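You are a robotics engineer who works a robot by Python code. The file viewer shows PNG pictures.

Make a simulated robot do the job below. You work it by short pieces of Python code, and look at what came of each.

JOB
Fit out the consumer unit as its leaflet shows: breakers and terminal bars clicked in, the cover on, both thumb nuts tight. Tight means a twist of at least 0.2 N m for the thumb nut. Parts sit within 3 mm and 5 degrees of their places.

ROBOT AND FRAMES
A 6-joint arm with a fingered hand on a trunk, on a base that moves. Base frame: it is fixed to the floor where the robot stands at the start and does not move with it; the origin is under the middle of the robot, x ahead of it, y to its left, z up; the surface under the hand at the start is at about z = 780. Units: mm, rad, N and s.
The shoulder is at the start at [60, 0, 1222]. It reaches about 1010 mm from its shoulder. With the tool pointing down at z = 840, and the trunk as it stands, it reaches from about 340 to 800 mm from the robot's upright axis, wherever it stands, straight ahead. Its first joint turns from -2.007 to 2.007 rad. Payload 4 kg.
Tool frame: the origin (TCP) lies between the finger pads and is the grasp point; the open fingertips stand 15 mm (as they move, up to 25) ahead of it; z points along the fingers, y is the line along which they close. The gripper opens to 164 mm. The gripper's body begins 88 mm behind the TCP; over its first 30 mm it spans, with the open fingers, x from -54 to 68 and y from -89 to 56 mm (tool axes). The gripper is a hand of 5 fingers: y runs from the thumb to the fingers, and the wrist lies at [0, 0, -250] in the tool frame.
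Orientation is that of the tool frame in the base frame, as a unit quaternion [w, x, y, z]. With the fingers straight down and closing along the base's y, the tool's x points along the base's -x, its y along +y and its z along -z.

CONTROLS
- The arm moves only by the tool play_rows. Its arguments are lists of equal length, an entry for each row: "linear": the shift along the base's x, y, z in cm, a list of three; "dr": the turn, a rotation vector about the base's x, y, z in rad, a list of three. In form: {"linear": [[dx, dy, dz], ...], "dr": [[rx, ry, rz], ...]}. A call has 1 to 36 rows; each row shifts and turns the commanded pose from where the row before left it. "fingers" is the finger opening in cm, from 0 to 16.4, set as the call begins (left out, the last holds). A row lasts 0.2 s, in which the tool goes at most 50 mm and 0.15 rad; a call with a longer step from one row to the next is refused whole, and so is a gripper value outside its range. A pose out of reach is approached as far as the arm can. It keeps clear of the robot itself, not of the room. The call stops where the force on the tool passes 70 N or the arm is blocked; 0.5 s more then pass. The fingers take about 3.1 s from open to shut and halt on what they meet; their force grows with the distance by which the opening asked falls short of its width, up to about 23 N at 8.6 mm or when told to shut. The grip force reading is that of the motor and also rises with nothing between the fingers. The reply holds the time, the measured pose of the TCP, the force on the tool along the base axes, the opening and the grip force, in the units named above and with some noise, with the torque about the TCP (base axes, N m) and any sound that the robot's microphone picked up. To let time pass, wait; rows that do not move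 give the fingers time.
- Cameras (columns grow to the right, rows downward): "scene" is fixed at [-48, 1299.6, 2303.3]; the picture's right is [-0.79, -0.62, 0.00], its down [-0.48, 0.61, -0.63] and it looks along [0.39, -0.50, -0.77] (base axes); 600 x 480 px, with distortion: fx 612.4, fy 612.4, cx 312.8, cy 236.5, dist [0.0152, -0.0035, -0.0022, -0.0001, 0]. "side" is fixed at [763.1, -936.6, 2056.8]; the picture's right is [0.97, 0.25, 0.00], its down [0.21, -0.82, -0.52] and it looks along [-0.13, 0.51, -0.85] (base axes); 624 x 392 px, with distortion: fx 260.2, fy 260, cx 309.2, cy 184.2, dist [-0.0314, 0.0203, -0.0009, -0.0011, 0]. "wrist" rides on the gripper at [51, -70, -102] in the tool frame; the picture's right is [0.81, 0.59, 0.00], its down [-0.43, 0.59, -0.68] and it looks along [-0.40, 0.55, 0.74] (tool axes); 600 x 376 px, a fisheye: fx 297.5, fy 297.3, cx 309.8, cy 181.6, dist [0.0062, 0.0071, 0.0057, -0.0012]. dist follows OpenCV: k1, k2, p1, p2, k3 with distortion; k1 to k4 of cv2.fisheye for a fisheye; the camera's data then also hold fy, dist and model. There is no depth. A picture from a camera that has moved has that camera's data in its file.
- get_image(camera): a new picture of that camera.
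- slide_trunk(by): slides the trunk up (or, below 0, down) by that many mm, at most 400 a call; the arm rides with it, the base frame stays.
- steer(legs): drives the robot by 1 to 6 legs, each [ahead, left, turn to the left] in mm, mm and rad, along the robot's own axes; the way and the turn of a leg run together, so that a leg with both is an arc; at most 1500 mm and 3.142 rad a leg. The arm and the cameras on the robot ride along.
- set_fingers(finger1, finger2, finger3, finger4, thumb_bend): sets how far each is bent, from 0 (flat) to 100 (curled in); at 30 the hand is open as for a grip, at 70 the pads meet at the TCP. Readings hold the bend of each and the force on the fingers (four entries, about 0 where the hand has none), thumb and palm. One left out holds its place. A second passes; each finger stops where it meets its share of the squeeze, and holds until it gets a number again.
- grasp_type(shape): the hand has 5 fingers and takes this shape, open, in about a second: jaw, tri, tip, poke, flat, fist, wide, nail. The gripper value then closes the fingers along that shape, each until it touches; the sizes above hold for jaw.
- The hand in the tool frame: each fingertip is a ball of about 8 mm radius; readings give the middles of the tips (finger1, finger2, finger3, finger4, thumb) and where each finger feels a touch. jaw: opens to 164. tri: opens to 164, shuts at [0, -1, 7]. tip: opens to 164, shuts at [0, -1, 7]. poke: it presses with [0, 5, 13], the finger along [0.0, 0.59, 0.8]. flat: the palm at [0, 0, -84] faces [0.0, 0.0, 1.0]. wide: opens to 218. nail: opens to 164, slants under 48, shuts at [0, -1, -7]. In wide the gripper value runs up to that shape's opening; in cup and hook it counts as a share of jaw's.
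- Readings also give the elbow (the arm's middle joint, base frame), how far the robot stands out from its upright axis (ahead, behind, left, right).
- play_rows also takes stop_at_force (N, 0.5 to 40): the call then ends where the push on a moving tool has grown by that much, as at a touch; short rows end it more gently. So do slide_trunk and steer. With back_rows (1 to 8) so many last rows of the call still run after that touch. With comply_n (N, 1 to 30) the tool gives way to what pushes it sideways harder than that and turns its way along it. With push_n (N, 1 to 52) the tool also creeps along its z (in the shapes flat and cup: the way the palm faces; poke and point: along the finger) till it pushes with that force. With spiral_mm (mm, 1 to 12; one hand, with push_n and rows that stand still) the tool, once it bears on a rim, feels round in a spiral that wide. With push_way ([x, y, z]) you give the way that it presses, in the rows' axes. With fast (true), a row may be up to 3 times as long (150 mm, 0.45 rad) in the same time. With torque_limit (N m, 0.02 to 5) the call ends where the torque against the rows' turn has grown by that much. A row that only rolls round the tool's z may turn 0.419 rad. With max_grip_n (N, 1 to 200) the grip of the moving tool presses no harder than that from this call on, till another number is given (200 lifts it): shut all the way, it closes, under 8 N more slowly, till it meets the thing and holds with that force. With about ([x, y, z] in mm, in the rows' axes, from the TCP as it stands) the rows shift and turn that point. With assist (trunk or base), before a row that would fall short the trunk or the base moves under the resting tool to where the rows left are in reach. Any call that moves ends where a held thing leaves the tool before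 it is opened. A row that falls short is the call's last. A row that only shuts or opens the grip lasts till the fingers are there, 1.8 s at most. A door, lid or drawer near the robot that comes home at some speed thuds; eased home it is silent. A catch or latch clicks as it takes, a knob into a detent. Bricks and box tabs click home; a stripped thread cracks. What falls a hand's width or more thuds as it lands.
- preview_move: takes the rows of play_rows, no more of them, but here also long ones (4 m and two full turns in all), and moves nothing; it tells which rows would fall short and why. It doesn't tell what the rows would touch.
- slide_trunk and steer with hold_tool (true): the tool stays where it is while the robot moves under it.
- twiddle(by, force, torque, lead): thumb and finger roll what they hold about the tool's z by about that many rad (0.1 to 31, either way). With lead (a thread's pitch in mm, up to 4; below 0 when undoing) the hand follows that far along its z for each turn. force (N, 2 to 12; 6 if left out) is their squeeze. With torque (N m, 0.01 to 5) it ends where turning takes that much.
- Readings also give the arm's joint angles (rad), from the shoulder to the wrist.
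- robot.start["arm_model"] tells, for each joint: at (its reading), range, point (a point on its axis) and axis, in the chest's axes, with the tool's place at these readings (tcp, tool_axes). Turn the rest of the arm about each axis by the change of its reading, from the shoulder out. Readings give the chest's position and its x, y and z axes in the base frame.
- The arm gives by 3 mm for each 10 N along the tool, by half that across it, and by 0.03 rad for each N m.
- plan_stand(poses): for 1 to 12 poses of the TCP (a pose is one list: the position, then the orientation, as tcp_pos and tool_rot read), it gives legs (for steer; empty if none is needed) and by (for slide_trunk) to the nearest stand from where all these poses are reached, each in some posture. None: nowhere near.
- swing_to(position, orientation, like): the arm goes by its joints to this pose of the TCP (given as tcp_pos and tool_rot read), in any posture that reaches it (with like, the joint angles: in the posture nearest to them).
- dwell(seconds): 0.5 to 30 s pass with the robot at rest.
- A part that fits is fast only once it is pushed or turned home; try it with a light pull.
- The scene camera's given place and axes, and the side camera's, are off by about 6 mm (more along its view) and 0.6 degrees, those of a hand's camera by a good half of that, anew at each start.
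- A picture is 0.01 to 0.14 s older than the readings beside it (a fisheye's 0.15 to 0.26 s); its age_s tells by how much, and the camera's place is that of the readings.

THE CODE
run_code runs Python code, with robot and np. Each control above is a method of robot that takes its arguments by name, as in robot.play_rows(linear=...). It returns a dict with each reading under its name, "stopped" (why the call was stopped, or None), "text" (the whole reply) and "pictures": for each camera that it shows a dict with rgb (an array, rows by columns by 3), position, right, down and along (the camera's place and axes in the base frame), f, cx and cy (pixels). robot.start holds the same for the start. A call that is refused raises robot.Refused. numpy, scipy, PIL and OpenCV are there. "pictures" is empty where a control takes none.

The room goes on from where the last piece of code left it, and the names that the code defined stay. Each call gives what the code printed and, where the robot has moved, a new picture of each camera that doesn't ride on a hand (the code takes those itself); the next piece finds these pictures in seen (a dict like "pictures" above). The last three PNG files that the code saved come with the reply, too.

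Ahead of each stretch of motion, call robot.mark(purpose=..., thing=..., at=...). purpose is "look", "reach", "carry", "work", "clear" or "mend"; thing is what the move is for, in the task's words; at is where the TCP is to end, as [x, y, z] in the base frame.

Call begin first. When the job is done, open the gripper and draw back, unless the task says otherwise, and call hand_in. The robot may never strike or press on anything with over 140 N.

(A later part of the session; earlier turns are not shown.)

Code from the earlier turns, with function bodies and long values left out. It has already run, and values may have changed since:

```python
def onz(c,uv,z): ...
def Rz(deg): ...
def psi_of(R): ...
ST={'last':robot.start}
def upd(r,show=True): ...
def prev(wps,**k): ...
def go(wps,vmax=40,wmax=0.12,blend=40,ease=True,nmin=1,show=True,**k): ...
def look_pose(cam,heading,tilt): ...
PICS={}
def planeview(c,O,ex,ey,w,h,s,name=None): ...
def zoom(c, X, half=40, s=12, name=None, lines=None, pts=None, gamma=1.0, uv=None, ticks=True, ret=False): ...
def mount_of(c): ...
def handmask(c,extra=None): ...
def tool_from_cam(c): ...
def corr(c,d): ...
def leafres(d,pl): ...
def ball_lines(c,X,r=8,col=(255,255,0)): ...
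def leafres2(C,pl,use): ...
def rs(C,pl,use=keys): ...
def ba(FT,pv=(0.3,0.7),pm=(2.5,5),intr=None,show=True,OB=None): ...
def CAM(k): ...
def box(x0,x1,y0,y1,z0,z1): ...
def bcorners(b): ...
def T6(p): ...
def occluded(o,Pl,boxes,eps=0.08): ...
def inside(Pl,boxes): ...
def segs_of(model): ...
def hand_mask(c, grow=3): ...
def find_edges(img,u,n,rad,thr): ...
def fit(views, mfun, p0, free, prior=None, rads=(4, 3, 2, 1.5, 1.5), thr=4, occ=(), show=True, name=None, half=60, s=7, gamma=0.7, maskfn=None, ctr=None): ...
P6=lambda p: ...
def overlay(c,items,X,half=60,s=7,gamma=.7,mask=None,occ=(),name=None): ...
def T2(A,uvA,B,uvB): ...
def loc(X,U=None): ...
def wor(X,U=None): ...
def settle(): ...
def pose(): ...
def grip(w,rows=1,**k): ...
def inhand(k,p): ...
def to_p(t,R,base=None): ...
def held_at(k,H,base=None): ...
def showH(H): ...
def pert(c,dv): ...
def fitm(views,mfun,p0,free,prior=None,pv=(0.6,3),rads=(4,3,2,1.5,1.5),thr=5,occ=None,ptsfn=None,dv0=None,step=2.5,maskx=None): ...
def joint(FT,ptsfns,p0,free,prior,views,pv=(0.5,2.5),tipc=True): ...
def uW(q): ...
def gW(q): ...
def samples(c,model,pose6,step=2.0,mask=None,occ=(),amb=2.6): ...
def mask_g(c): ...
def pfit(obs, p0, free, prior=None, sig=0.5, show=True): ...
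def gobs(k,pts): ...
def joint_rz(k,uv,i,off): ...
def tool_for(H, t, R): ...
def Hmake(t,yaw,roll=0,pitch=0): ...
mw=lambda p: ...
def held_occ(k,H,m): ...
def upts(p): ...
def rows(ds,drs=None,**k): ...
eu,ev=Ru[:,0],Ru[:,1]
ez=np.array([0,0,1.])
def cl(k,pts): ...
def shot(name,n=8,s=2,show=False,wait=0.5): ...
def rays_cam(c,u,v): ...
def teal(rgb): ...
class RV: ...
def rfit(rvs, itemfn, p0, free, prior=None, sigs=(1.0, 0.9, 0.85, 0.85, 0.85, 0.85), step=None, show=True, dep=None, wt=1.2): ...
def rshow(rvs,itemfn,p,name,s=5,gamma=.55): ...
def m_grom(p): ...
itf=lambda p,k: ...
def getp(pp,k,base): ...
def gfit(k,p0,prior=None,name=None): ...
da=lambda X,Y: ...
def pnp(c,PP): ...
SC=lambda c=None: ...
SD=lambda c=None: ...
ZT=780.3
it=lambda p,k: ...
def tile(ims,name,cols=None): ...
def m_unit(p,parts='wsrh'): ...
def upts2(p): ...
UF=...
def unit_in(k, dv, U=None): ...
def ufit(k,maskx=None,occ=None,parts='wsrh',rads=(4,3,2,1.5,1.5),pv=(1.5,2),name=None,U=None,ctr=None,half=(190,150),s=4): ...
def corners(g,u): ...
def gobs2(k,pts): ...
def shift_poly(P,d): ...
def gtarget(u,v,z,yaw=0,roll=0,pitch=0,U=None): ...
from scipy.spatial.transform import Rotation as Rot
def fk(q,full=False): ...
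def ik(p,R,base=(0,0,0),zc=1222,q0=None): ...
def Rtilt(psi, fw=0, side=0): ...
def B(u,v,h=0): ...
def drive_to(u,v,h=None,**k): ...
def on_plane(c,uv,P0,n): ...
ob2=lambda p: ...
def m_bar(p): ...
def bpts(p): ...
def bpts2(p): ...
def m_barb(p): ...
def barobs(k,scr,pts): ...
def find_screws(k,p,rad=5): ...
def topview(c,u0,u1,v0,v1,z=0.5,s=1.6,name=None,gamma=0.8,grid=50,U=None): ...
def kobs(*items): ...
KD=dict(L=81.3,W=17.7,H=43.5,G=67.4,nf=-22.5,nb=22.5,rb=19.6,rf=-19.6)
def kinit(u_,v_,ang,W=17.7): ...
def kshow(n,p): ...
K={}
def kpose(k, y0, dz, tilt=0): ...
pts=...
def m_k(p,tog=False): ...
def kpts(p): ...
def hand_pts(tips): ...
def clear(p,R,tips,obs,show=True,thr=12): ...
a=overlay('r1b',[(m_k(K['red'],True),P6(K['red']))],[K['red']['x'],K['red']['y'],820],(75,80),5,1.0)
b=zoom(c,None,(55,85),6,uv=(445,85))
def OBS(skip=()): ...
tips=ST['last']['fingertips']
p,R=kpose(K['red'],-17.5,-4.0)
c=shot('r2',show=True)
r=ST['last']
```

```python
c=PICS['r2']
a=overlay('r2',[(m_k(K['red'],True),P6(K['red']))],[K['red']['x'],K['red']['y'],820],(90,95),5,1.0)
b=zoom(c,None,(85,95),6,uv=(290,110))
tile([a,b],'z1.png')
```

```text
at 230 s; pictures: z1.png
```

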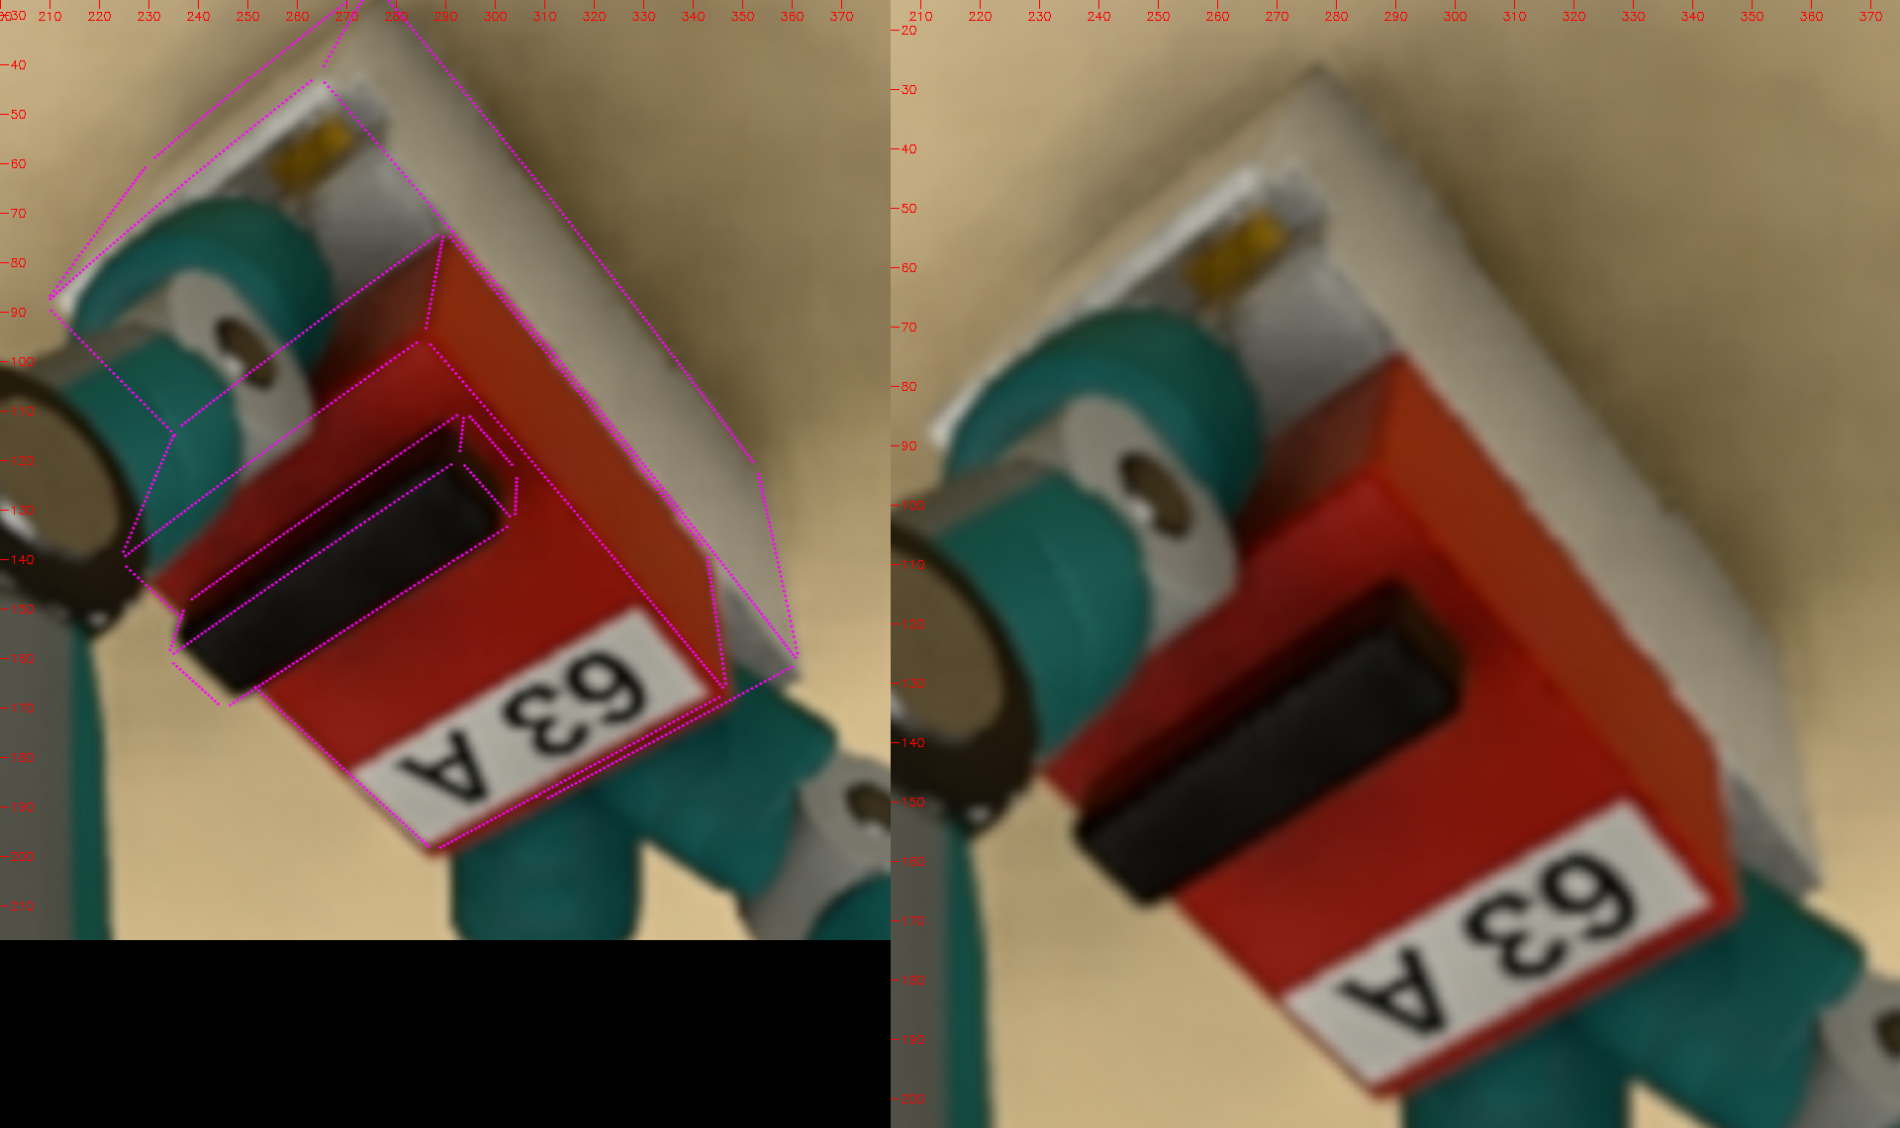

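```python
tt,Rt=gtarget(-90.4,-7.4,11)
robot.mark(purpose='carry',thing='red main switch',at=(wor([-90.4,10,75],UF)).round().tolist())
p0,R_=pose()
r=rows([[0,0,3],[0,0,7],[0,0,10],[0,0,8]])
c=shot('r3',show=True); r=ST['last']; print(r['bend'],r['fingertips'])
```

```text
t 231.3 tcp [ 524.3 -341.6  871. ] psi -105.8 z [-0.  0. -1.] F [ 0.2 -0.3 -2.6] M [ 0.02 -0.04  0.01] open 99.5 grip 12.7 ff [0.0, 6.5, 7.5, 0.0, 11.4, 0.1] stop None
   >> touch: [-, [4.3, 5.1, 4.3], [-5.7, 4.0, 5.1], -, [-0.8, -41.9, 12.3]] | joints allow a turn about the tool's z of: [2.618, -3.316]
t 231.8 tcp [ 524.5 -341.7  871.1] psi -105.8 z [-0. -0. -1.] F [ 0.2  0.2 -1.9] M [-0.04 -0.03 -0.01] open 99.5 grip 12.5 ff [0.0, 6.6, 7.5, 0.0, 11.2, 0.0] stop None
   >> mean force: [-0.4, -0.14, -1.98] | touch: [-, [4.9, 4.9, 4.1], [-5.3, 3.6, 4.0], -, [0.0, -42.1, 12.1]]
r3 rest tcp [ 524.52 -340.01  870.87] psi -105.89 z [-0.8 -0.1]
[1.0, 71.0, 71.0, 5.0, 60.0] [[112.1, -35.6, -11.5], [7.1, 8.8, 2.3], [-7.4, 9.0, 2.0], [-111.4, -36.5, -10.1], [0.0, -44.8, 14.0]]
at 232 s; pictures: scene, side, r3.png
```

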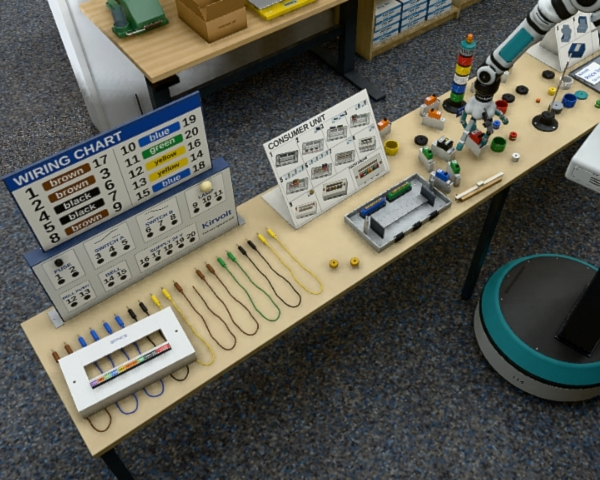

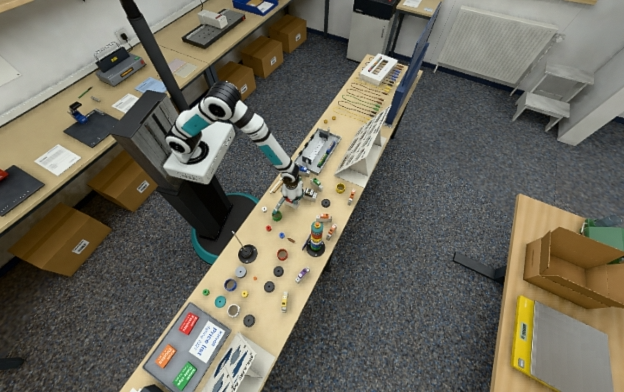

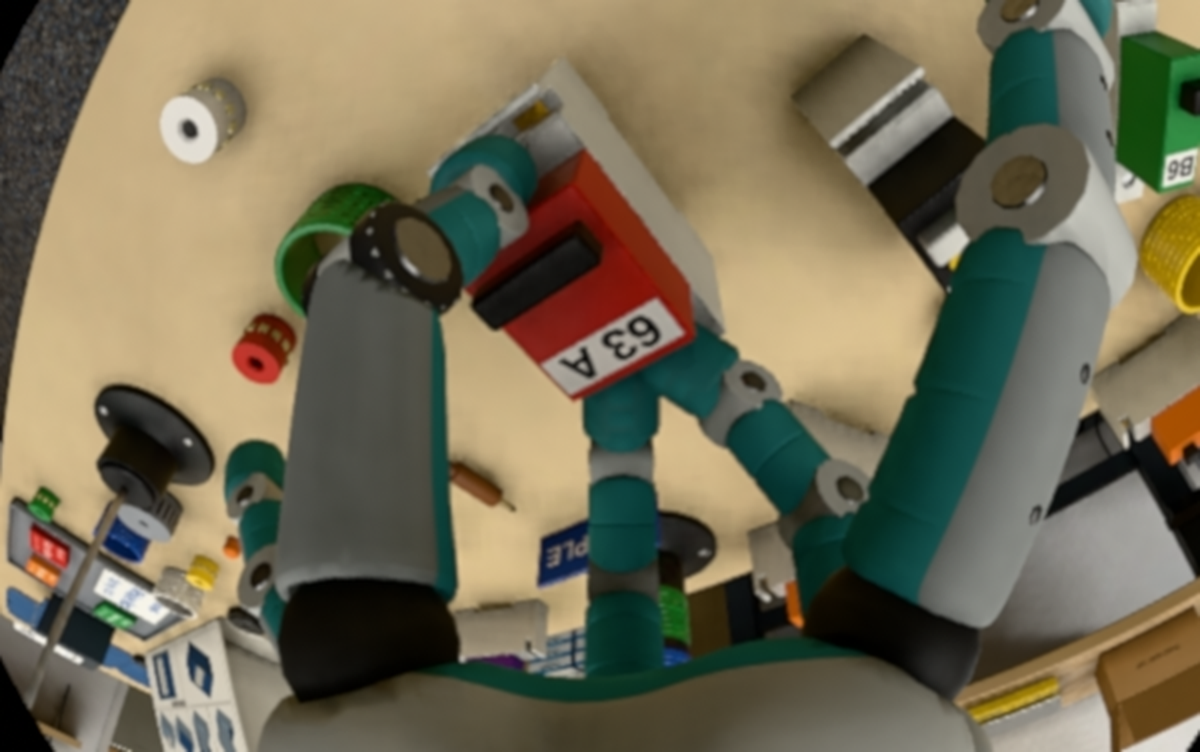

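```python
H2=inhand('r2',K['red']); showH(H2)
k0=held_at('r3',H2,K['red'])
def m_kt(p):
    B=m_k(p); return B
def kfit(view,k0,free=('x','y','z','yaw','roll','pitch'),rads=(4,3,2,1.5,1.5),name=None,maskx=None,occ=None,prior=None,half=(90,95),s=5):
    tog=([box(-15.5,-7.5,-k0['W']/2+1,k0['W']/2-1,k0['G'],k0['G']+9)],P6(k0))
    pr=dict(x=5,y=5,z=3,yaw=5,roll=5,pitch=5); pr.update(prior or {})
    p,dv,C=fitm([view],m_k,k0,list(free),prior=pr,pv=(0.01,0.01),rads=rads,occ={view:[tog]+list(occ or [])},maskx={view:maskx or []},step=2.0)
    if name: overlay(view,[(m_k(p),P6(p))],T6(P6(p))[1]@[0,0,42]+T6(P6(p))[0],half,s,0.8,name=name,mask=hand_mask(CAM(view),2))
    return p
k3=kfit('r3',k0,name='z1.png',s=6)
H=inhand('r3',k3); showH(H)
k2=kfit('r2',K['red'])
```

```text
in hand t [ -0.32 -16.16  64.2 ] rot(deg) [90.3   0.04 -1.12]
n [199] cost 11.4 x=512.58(0.60) y=-337.41(0.37) z=807.73(0.56) yaw=-16.55(0.31) roll=-0.85(0.32) pitch=-5.48(0.60)
    r3 [-0.  0. -0. -0.  0.  0.]
in hand t [ -0.74 -12.15  63.15] rot(deg) [89.33 -0.83 -5.52]
n [236] cost 9.5 x=509.29(0.26) y=-336.51(0.24) z=780.91(0.53) yaw=-15.70(0.30) roll=-1.08(0.25) pitch=-2.45(0.33)
    r2 [-0.  0. -0. -0.  0.  0.]
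at 232 s; pictures: z1.png
```

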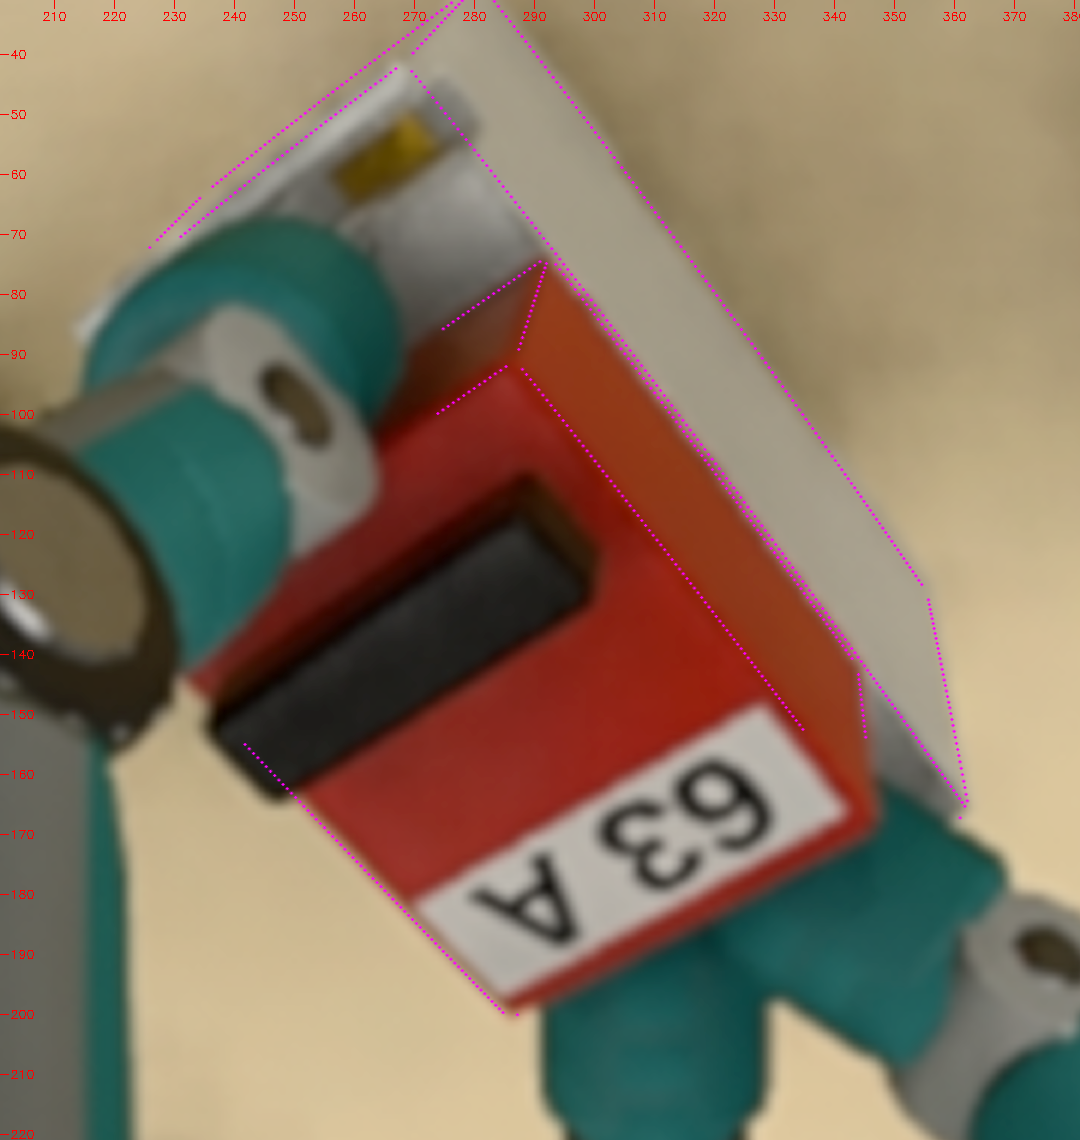

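```python
_hm=hand_mask
def hand_mask(c,grow=3):
    if not ST.get('thumbonly'): return _hm(c,grow)
    c2=dict(c); st=dict(c['state']); t=[list(x) for x in st['fingertips']]; t[1]=[53,73,7]; t[2]=[-53,73,7]; st['fingertips']=t; c2['state']=st
    return _hm(c2,grow)
def m_k(p,tog=False):
    L,W,H,G=p['L']/2,p['W']/2,p['H'],p['G']
    B=[box(-L,L,-W,W,5.3,H),box(-L,p['rf'],-W,W,0,5.3),box(p['rb'],L,-W,W,0,5.3),box(p['nf'],p['nb'],-W+.5,W-.5,H,G)]
    if tog: B.append(box(-15,-8,-W+2,W-2,G,G+8))
    return B
ST['thumbonly']=True
k3=kfit('r3',k3,name='z1.png',s=6,rads=(3,2,1.5,1.5)); showH(inhand('r3',k3))
k2=kfit('r2',k2,rads=(3,2,1.5,1.5),name='z2.png',s=6); showH(inhand('r2',k2))
ST['thumbonly']=False
k1=kfit('r1b',K['red'],rads=(2,1.5,1.5),name='z3.png',s=6)
```

```text
n [244] cost 10.2 x=512.46(0.56) y=-336.60(0.30) z=808.34(0.39) yaw=-16.56(0.27) roll=-0.39(0.25) pitch=-5.22(0.59)
    r3 [ 0. -0. -0.  0.  0.  0.]
in hand t [ -0.01 -12.49  62.54] rot(deg) [89.32 -0.37 -5.26]
n [278] cost 11.1 x=509.52(0.25) y=-335.37(0.23) z=781.72(0.34) yaw=-16.03(0.31) roll=-0.34(0.24) pitch=-2.46(0.28)
    r2 [-0. -0. -0. -0.  0.  0.]
in hand t [  0.09 -13.95  62.17] rot(deg) [89.91 -0.3  -3.57]
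n [300] cost 9.5 x=507.93(0.35) y=-335.62(0.29) z=780.27(0.52) yaw=-15.87(0.36) roll=-0.40(0.31) pitch=-1.15(0.39)
    r1b [-0.  0. -0. -0.  0.  0.]
at 232 s; pictures: z1.png, z2.png, z3.png
```

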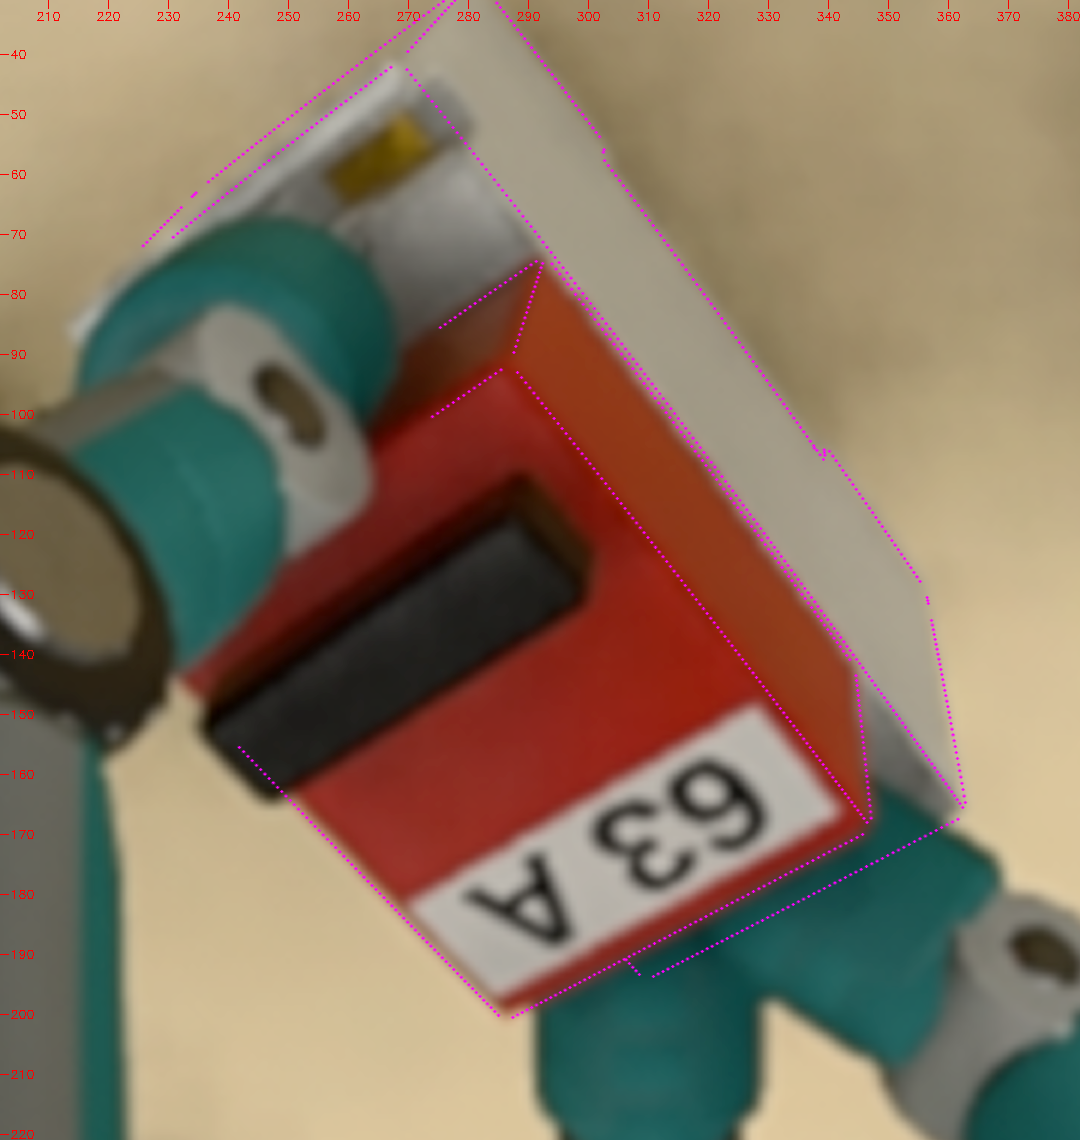

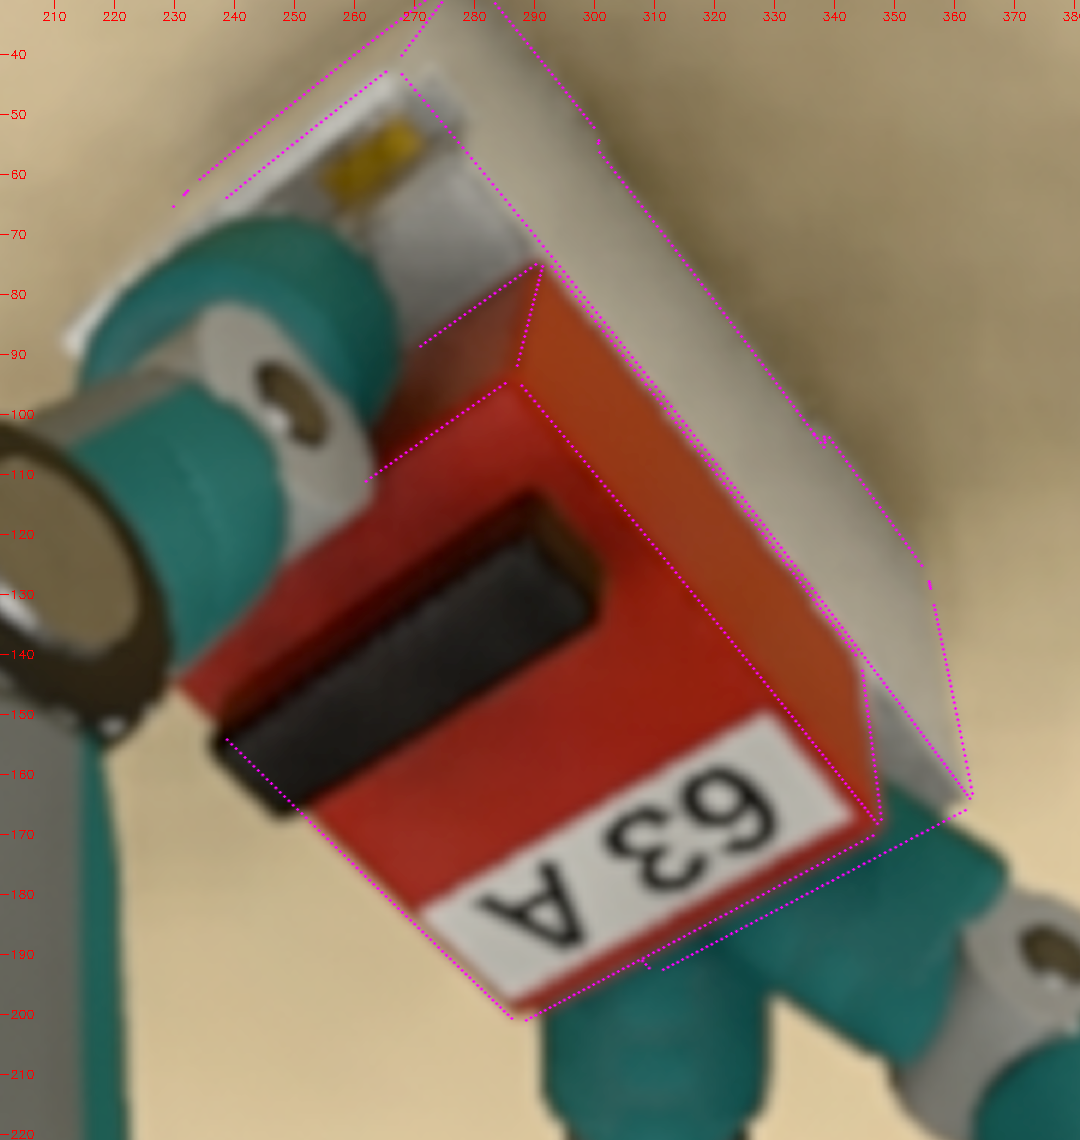

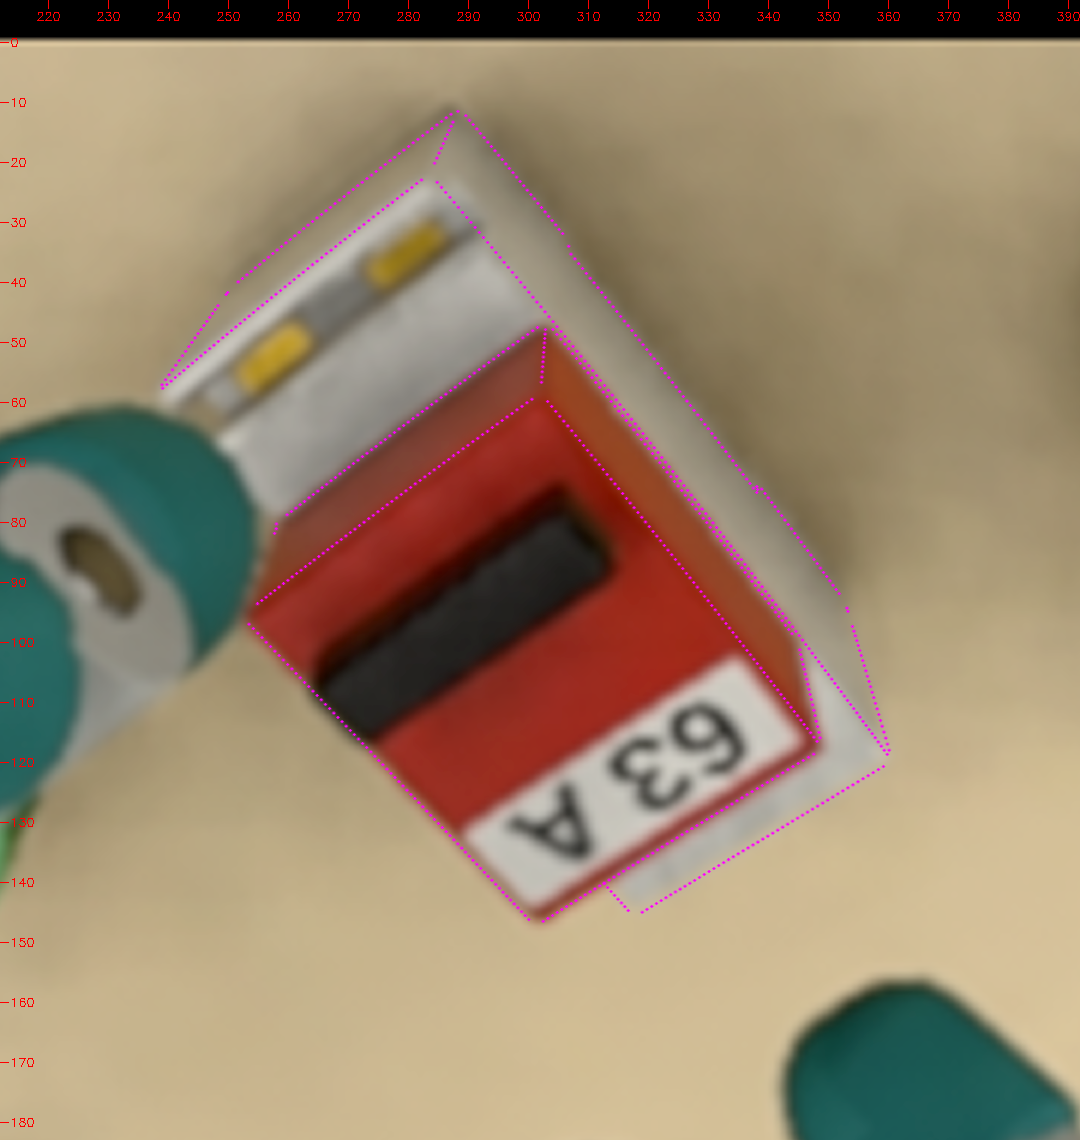

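```python
ST['thumbonly']=True
kk=dict(k3); kk['pitch']+=1.1; kk['roll']+=0.4
k3b=kfit('r3',kk,free=('x','y','z','yaw'),rads=(2,1.5,1.5)); H=inhand('r3',k3b); showH(H)
ST['thumbonly']=False
def ktarget(u,z,dv=0,yaw=0,roll=0,pitch=0,U=None): return gtarget(u,-7.4+dv,z,-90+yaw,roll,pitch,U)
p0,R_=pose()
pa,Ra=tool_for(H,*ktarget(-87.5,62)); print(pa,psi_of(Ra),Ra[:,2])
zc=ZT+100+63
l0=loc(p0,UF); la=loc(pa,UF)
wps=[(np.r_[p0[:2],zc-10],None),(wor([l0[0]-80,l0[1]-5,zc-ZT+3],UF),None),(wor([la[0]+30,la[1],zc-ZT],UF),Ra),(pa+[0,0,18],Ra),(pa,Ra)]
prev(wps,vmax=40,blend=30)
robot.mark(purpose='carry',thing='red main switch',at=pa.round().tolist())
r=go(wps,vmax=40,blend=30)
c=shot('r4',show=True); r=ST['last']; print(r['bend'],r['fingertips'])
```

```text
n [246] cost 12.1 x=511.88(0.21) y=-336.37(0.21) z=807.86(0.37) yaw=-16.53(0.27)
    r3 [ 0. -0.  0. -0.  0.  0.]
in hand t [  0.06 -13.1   63.02] rot(deg) [89.36  0.03 -4.16]
[592.19 152.25 903.71] -103.55616438384347 [-0.07  0.02 -1.  ]
17 rows: every row is in reach
fingertips at the last pose, as now bent (base frame): [[583.0, 269.0, 917.0], [602.0, 157.0, 900.0], [598.0, 143.0, 900.0], [531.0, 52.0, 916.0], [546.0, 163.0, 893.0]]
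t 235.6 tcp [592.5 153.2 903.3] psi -103.4 z [-0.07  0.02 -1.  ] F [-0.2  0.1 -2.3] M [ 0.   -0.05 -0.01] open 99.5 grip 12.6 ff [0.0, 6.9, 7.7, 0.0, 11.0, 0.0] stop None
   >> touch: [-, [4.8, 5.2, 4.6], [-6.6, 4.8, 4.9], -, [1.2, -41.1, 11.5]] | joints allow a turn about the tool's z of: [1.92, -3.84]
t 236.1 tcp [592.6 153.1 903.3] psi -103.4 z [-0.07  0.02 -1.  ] F [ 0.3 -0.2 -2. ] M [-0.01 -0.01 -0.01] open 99.5 grip 12.6 ff [0.0, 6.9, 7.7, 0.0, 11.0, 0.0] stop None
   >> mean force: [0.54, 0.13, -2.67] | touch: [-, [5.6, 5.5, 4.1], [-5.7, 5.1, 5.2], -, [-0.6, -41.0, 10.7]]
r4 rest tcp [592.78 153.03 902.76] psi -103.41 z [-73.7  16.9]
[1.0, 71.0, 71.0, 5.0, 60.0] [[112.1, -35.6, -11.5], [5.3, 8.7, 2.8], [-7.4, 9.0, 2.0], [-111.4, -36.5, -10.1], [0.0, -44.8, 14.0]]
at 236 s; pictures: scene, side, r4.png
```

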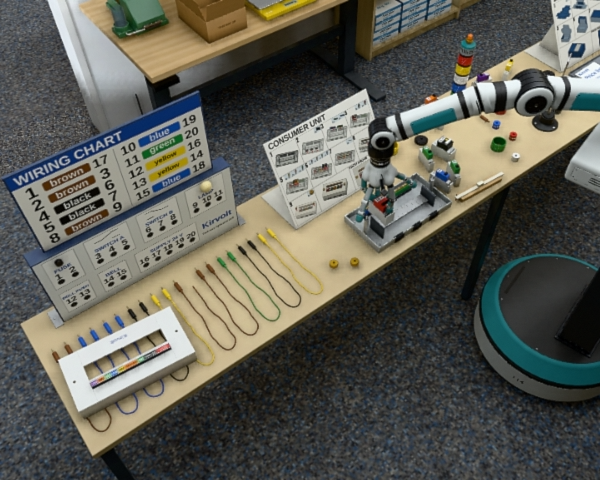

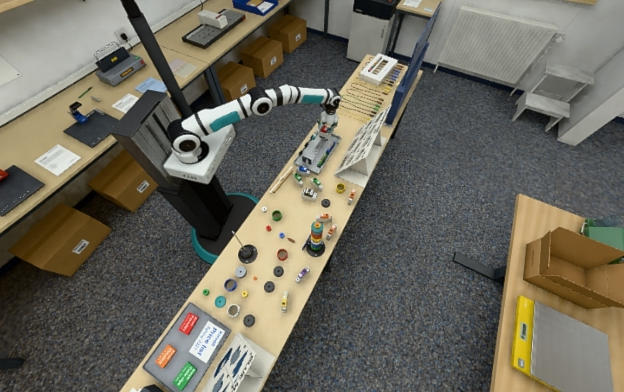

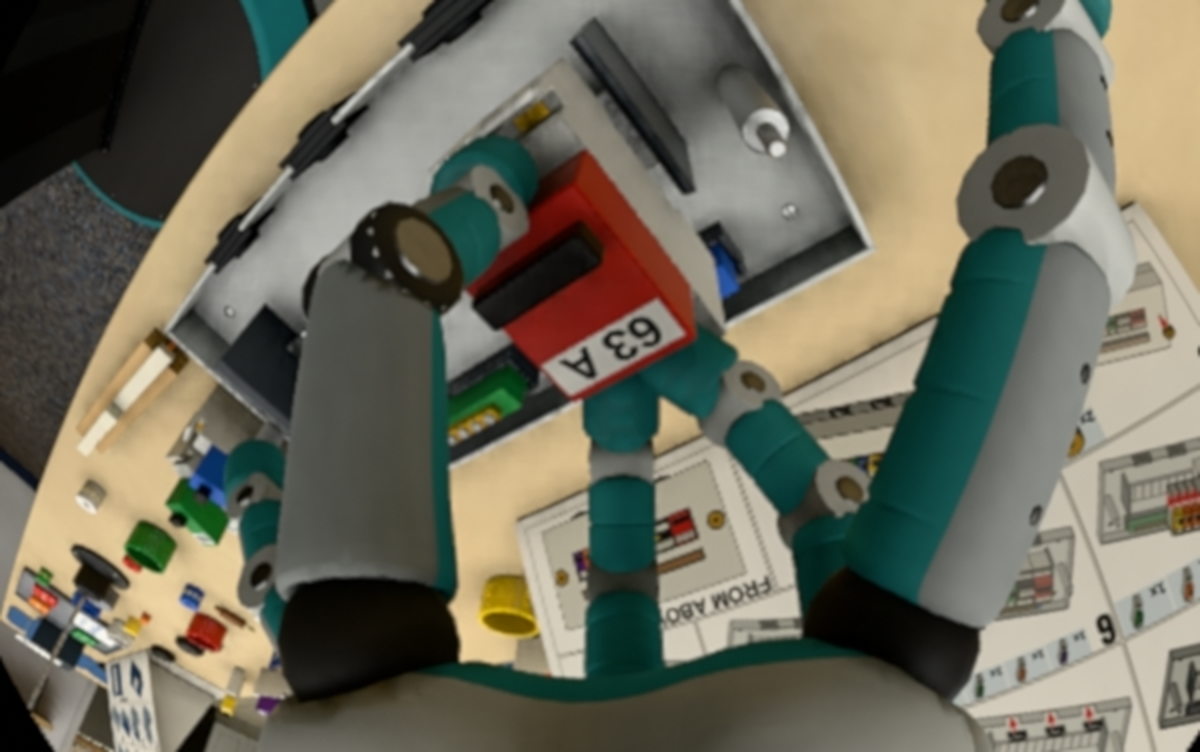

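```python
def hfit(view,H,base,name=None,free=('x','y','z','yaw','roll','pitch'),rads=(3,2,1.5,1.5),bias=(1.1,0.4),**k):
    ST['thumbonly']=True
    try:
        k0=held_at(view,H,base); a=kfit(view,k0,free=free,rads=rads,**k)
        if 'pitch' in free:
            a['pitch']+=bias[0]; a['roll']+=bias[1]
            a=kfit(view,a,free=('x','y','z','yaw'),rads=(2,1.5,1.5),name=name,**k)
    finally: ST['thumbonly']=False
    H=inhand(view,a); showH(H); return a,H
def krel(k,U):
    t,R=T6(P6(k)); tu,Ru=T6(P6(U)); l=Ru.T@(t-tu); Q=Ru.T@R@Rz(-90)
    rv=np.degrees(Rot.from_matrix(Q).as_rotvec()); print('in unit: u %.2f v %.2f z %.2f  rot about u,v,z'%tuple(l),rv.round(2)); return l,rv
k4,H=hfit('r4',H,K['red'])
u4=ufit('r4',occ=[(m_k(k4,True),P6(k4))],name='z1.png',ctr=onz(CAM('r4'),(270,110),800),half=(200,130))
print({k:round(u4[k]-UF[k],2) for k in('x','y','z','yaw')},u4.get('roll'),u4.get('pitch'))
krel(k4,u4); krel(k4,UF)
```

```text
n [282] cost 13.3 x=576.53(0.19) y=156.87(0.19) z=841.19(0.40) yaw=-13.82(0.26) roll=-0.59(0.21) pitch=-1.07(0.30)
    r4 [-0.  0. -0. -0.  0.  0.]
n [270] cost 16.2 x=576.35(0.19) y=156.81(0.19) z=840.06(0.38) yaw=-13.88(0.25)
    r4 [ 0.  0.  0. -0.  0.  0.]
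in hand t [ -0.09 -12.06  63.8 ] rot(deg) [89.52 -0.11 -4.31]
n [300] cost 17.6 
    r4 [-0.15  0.22  0.6  -0.13 -0.2   0.02]
{'x': np.float64(0.12), 'y': np.float64(-0.26), 'z': np.float64(-0.57), 'yaw': np.float64(-0.01)} 0.0018056273843145255 -0.011069684748159024
in unit: u -88.37 v -6.42 z 60.84  rot about u,v,z [-0.03 -0.18  0.33]
in unit: u -88.15 v -6.23 z 60.25  rot about u,v,z [-0.03 -0.19  0.32]
at 236 s; pictures: z1.png
```

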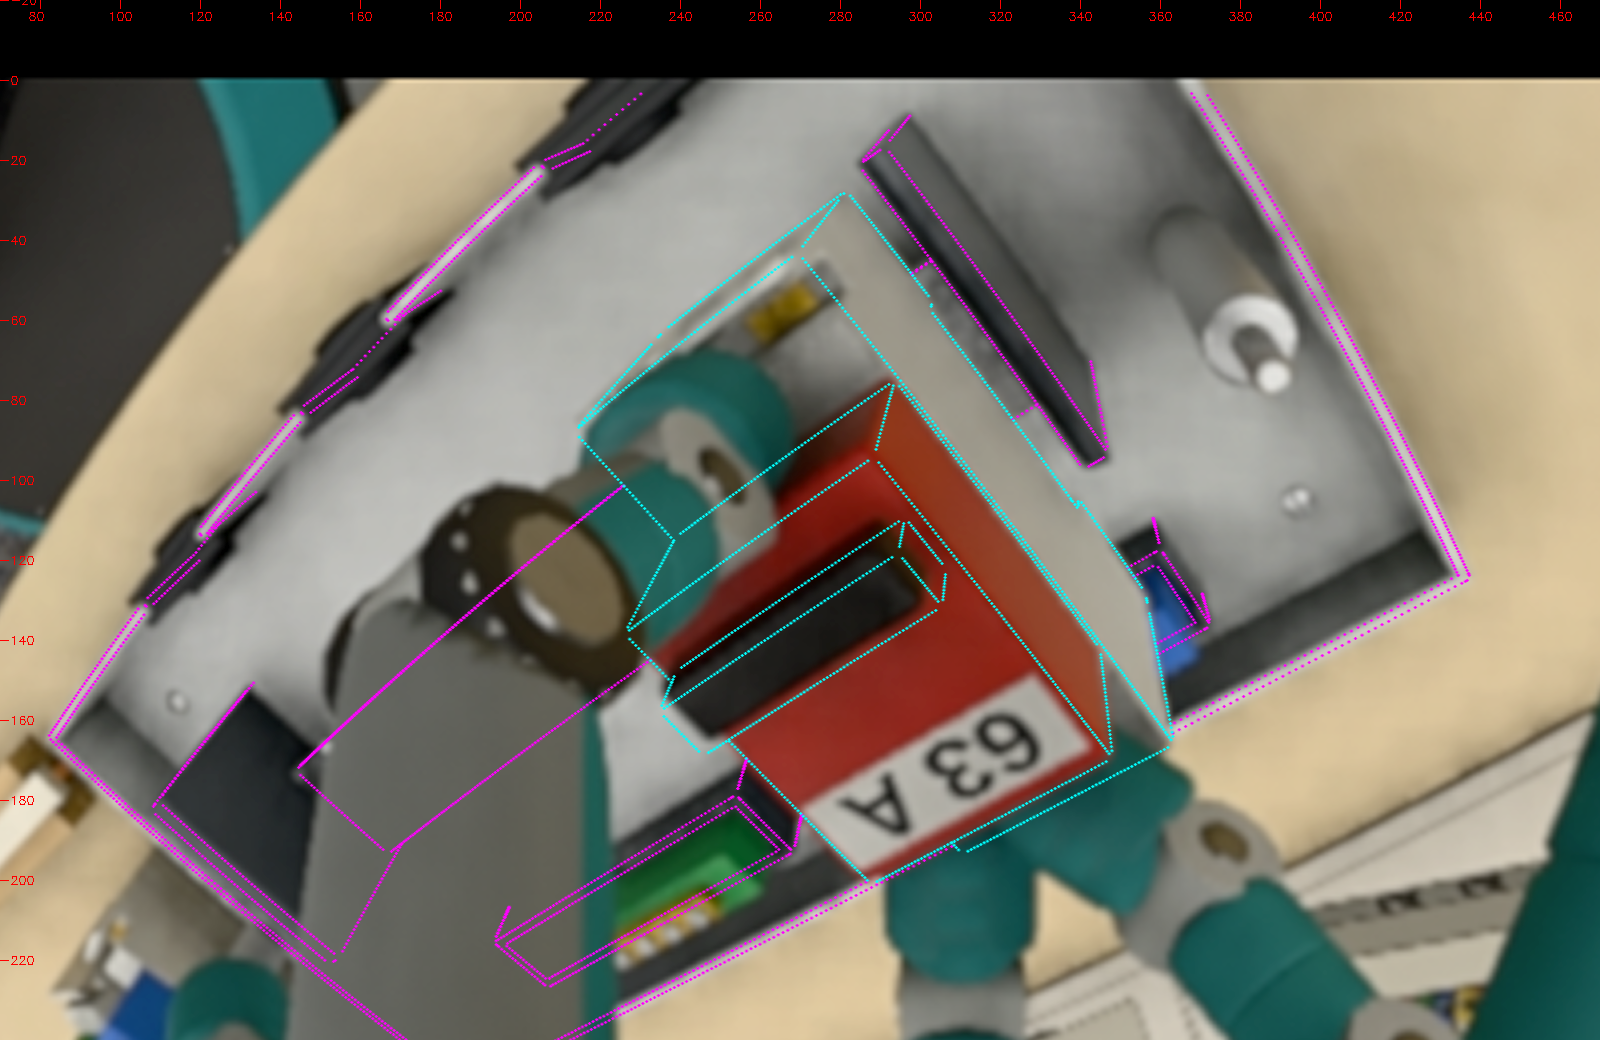

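```python
def uvz(a,b,c): return a*eu+b*ev+c*ez
p4,R4=pose()
robot.mark(purpose='carry',thing='red main switch',at=(p4+uvz(-1.7,-0.8,-49.5)).round().tolist())
r=rows([uvz(0,-0.4,-6),uvz(0,-0.4,-12),uvz(-0.3,0,-12),uvz(-0.7,0,-7),uvz(-0.5,0,-3)])
r=rows([uvz(0,0,-2.5)]*5,stop_at_force=8)
print(loc(pose()[0],UF)-loc(p4,UF))
c=shot('r5',show=True); r=ST['last']; print(r['bend'],r['fingertips'])
k5,H5=hfit('r5',H,K['red'])
u5=ufit('r5',occ=[(m_k(k5,True),P6(k5))]); krel(k5,u5);
```

```text
t 237.5 tcp [590.9 154.3 863.5] psi -103.4 z [-0.07  0.02 -1.  ] F [-0.4 -0.3 -2. ] M [-0.01 -0.05  0.  ] open 99.5 grip 12.4 ff [0.0, 6.9, 7.7, 0.0, 11.1, 0.0] stop None
   >> touch: [-, [4.2, 4.3, 4.1], [-6.2, 5.0, 5.1], -, [0.3, -41.1, 11.5]] | joints allow a turn about the tool's z of: [1.92, -3.84]
t 239.3 tcp [592.2 153.5 855.2] psi -103.4 z [-0.08  0.02 -1.  ] F [ 2.9  1.4 -0.2] M [ 0.07  0.14 -0.01] open 99.4 grip 13.9 ff [0.0, 8.8, 8.5, 0.0, 10.7, 0.1] stop stopped in row 5: the force on the tool changed by as much as was asked; the commanded pose now lies on the row's line, as far along as the tool got
   >> touch: [-, [5.4, 6.4, 3.4], [-4.8, 6.2, 3.8], -, [0.6, -41.2, 13.3]] | joints allow a turn about the tool's z of: [1.92, -3.84] | heard: snap | stopped in row 5: the force on the tool changed by as much as was asked; the commanded pose now lies on the row's line, as far along as the tool got
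[ -0.31  -0.68 -47.56]
t 239.8 tcp [591.9 153.6 855.4] psi -103.4 z [-0.08  0.02 -1.  ] F [ 4.2  0.3 -0.8] M [ 0.03  0.1  -0.04] open 99.4 grip 13.9 ff [0.0, 8.8, 8.7, 0.0, 10.1, 0.0] stop None
   >> mean force: [3.58, 0.94, -0.52] | touch: [-, [5.8, 5.5, 3.0], [-5.3, 5.5, 4.3], -, [1.1, -39.5, 14.1]]
r5 rest tcp [591.71 154.29 855.16] psi -103.54 z [-75.7  18.7]
[1.0, 70.0, 70.0, 5.0, 60.0] [[112.1, -35.6, -11.5], [6.4, 8.9, 1.8], [-6.3, 10.1, 2.3], [-111.4, -36.5, -10.1], [-0.3, -44.7, 14.1]]
n [239] cost 13.9 x=574.78(0.37) y=156.40(0.32) z=793.54(0.40) yaw=-14.03(0.27) roll=-2.59(0.36) pitch=-0.03(0.44)
    r5 [ 0.  0. -0. -0. -0. -0.]
n [227] cost 12.8 x=574.15(0.18) y=156.77(0.22) z=793.28(0.38) yaw=-14.19(0.30)
    r5 [ 0. -0.  0. -0. -0. -0.]
in hand t [ -1.73 -12.77  63.07] rot(deg) [89.35 -2.16 -3.4 ]
n [417] cost 24.5 
    r5 [ 0.03 -0.07  0.78 -0.24 -0.83  0.74]
in unit: u -87.62 v -8.27 z 14.23  rot about u,v,z [-1.08 -2.17  0.09]
at 240 s; pictures: scene, side, r5.png
```

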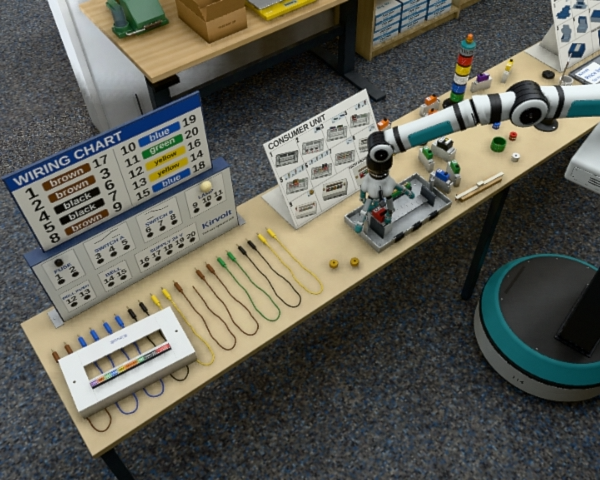

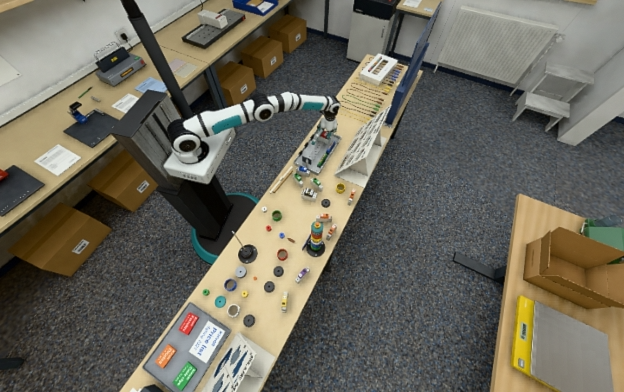

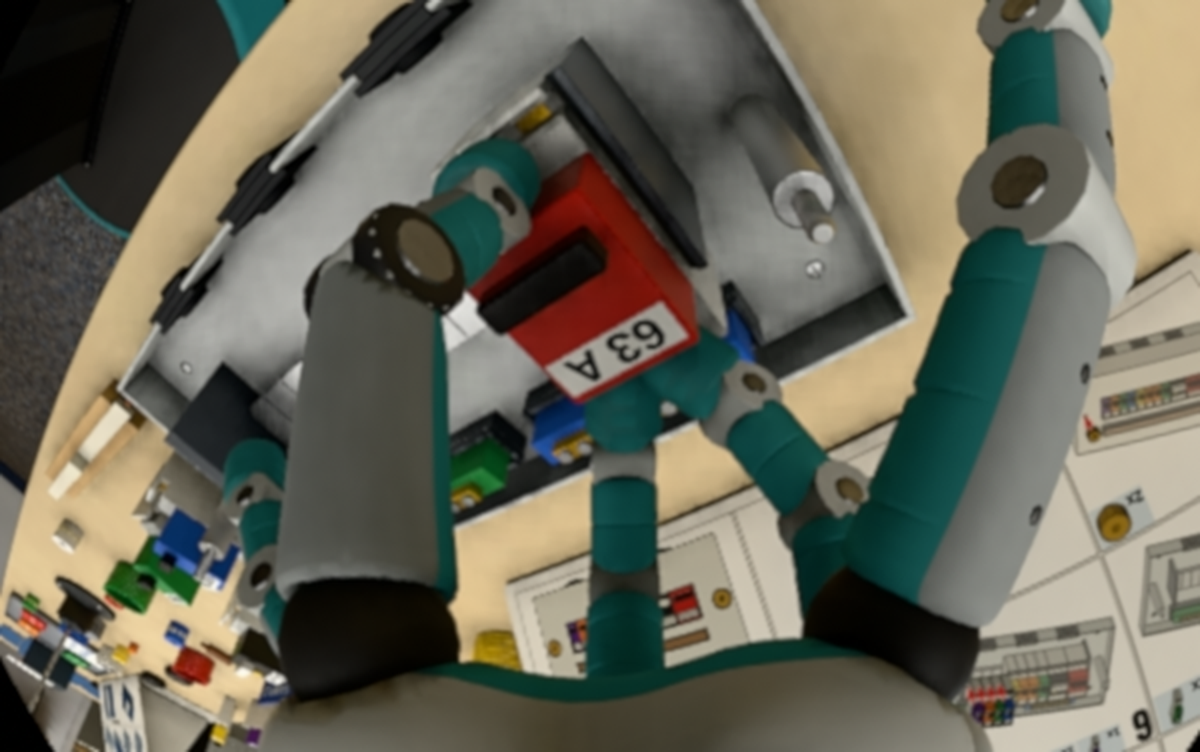

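```python
ST['thumbonly']=True
k5=kfit('r5',held_at('r5',H,K['red']),occ=[(m_unit(u5),P6(u5))],rads=(3,2,1.5,1.5))
ST['thumbonly']=False
krel(k5,u5)
overlay('r5',[(m_k(k5),P6(k5)),(m_unit(u5),P6(u5))],[k5['x'],k5['y'],835],(100,95),7,0.7,name='z1.png',mask=None)
zoom(PICS['r5'],None,(60,85),7,'z2.png',uv=(320,100),gamma=0.6)
print({k:round(v,2) for k,v in UF.items()})
```

```text
n [211] cost 10.2 x=574.86(0.35) y=158.14(0.46) z=793.53(0.36) yaw=-13.74(0.25) roll=-0.84(0.46) pitch=0.49(0.48)
    r5 [ 0.  0. -0. -0. -0. -0.]
in unit: u -89.12 v -7.92 z 14.48  rot about u,v,z [-0.49 -0.82  0.52]
z2.png origin (260, 15) scale 7
{'roll': 0.0, 'pitch': 0.0, 'x': 560.76, 'y': 69.82, 'z': 779.81, 'yaw': -104.2, 'L': 318.53, 'W': 168.37, 'H': 27.75, 't': 2.14, 'fl': 3.0, 'nw': 30.24, 'np': 74.93, 'ry': -25.94, 'si': 108.54, 'st': 4.91, 'sw': 47.03, 'sh': 54.47, 'rw': 34.74, 'rz': 16.3, 'rt': 1.2, 'hx': 57.79, 'hl': 95.96, 'hw': 21.56, 'ht': 2.49, 'hh': 18.05, 'hy': 60.05, 'hf': 10.0, 'sf': -48.9, 'sb': 11.99, 'rv': -7.38}
at 240 s; pictures: z1.png, z2.png
```

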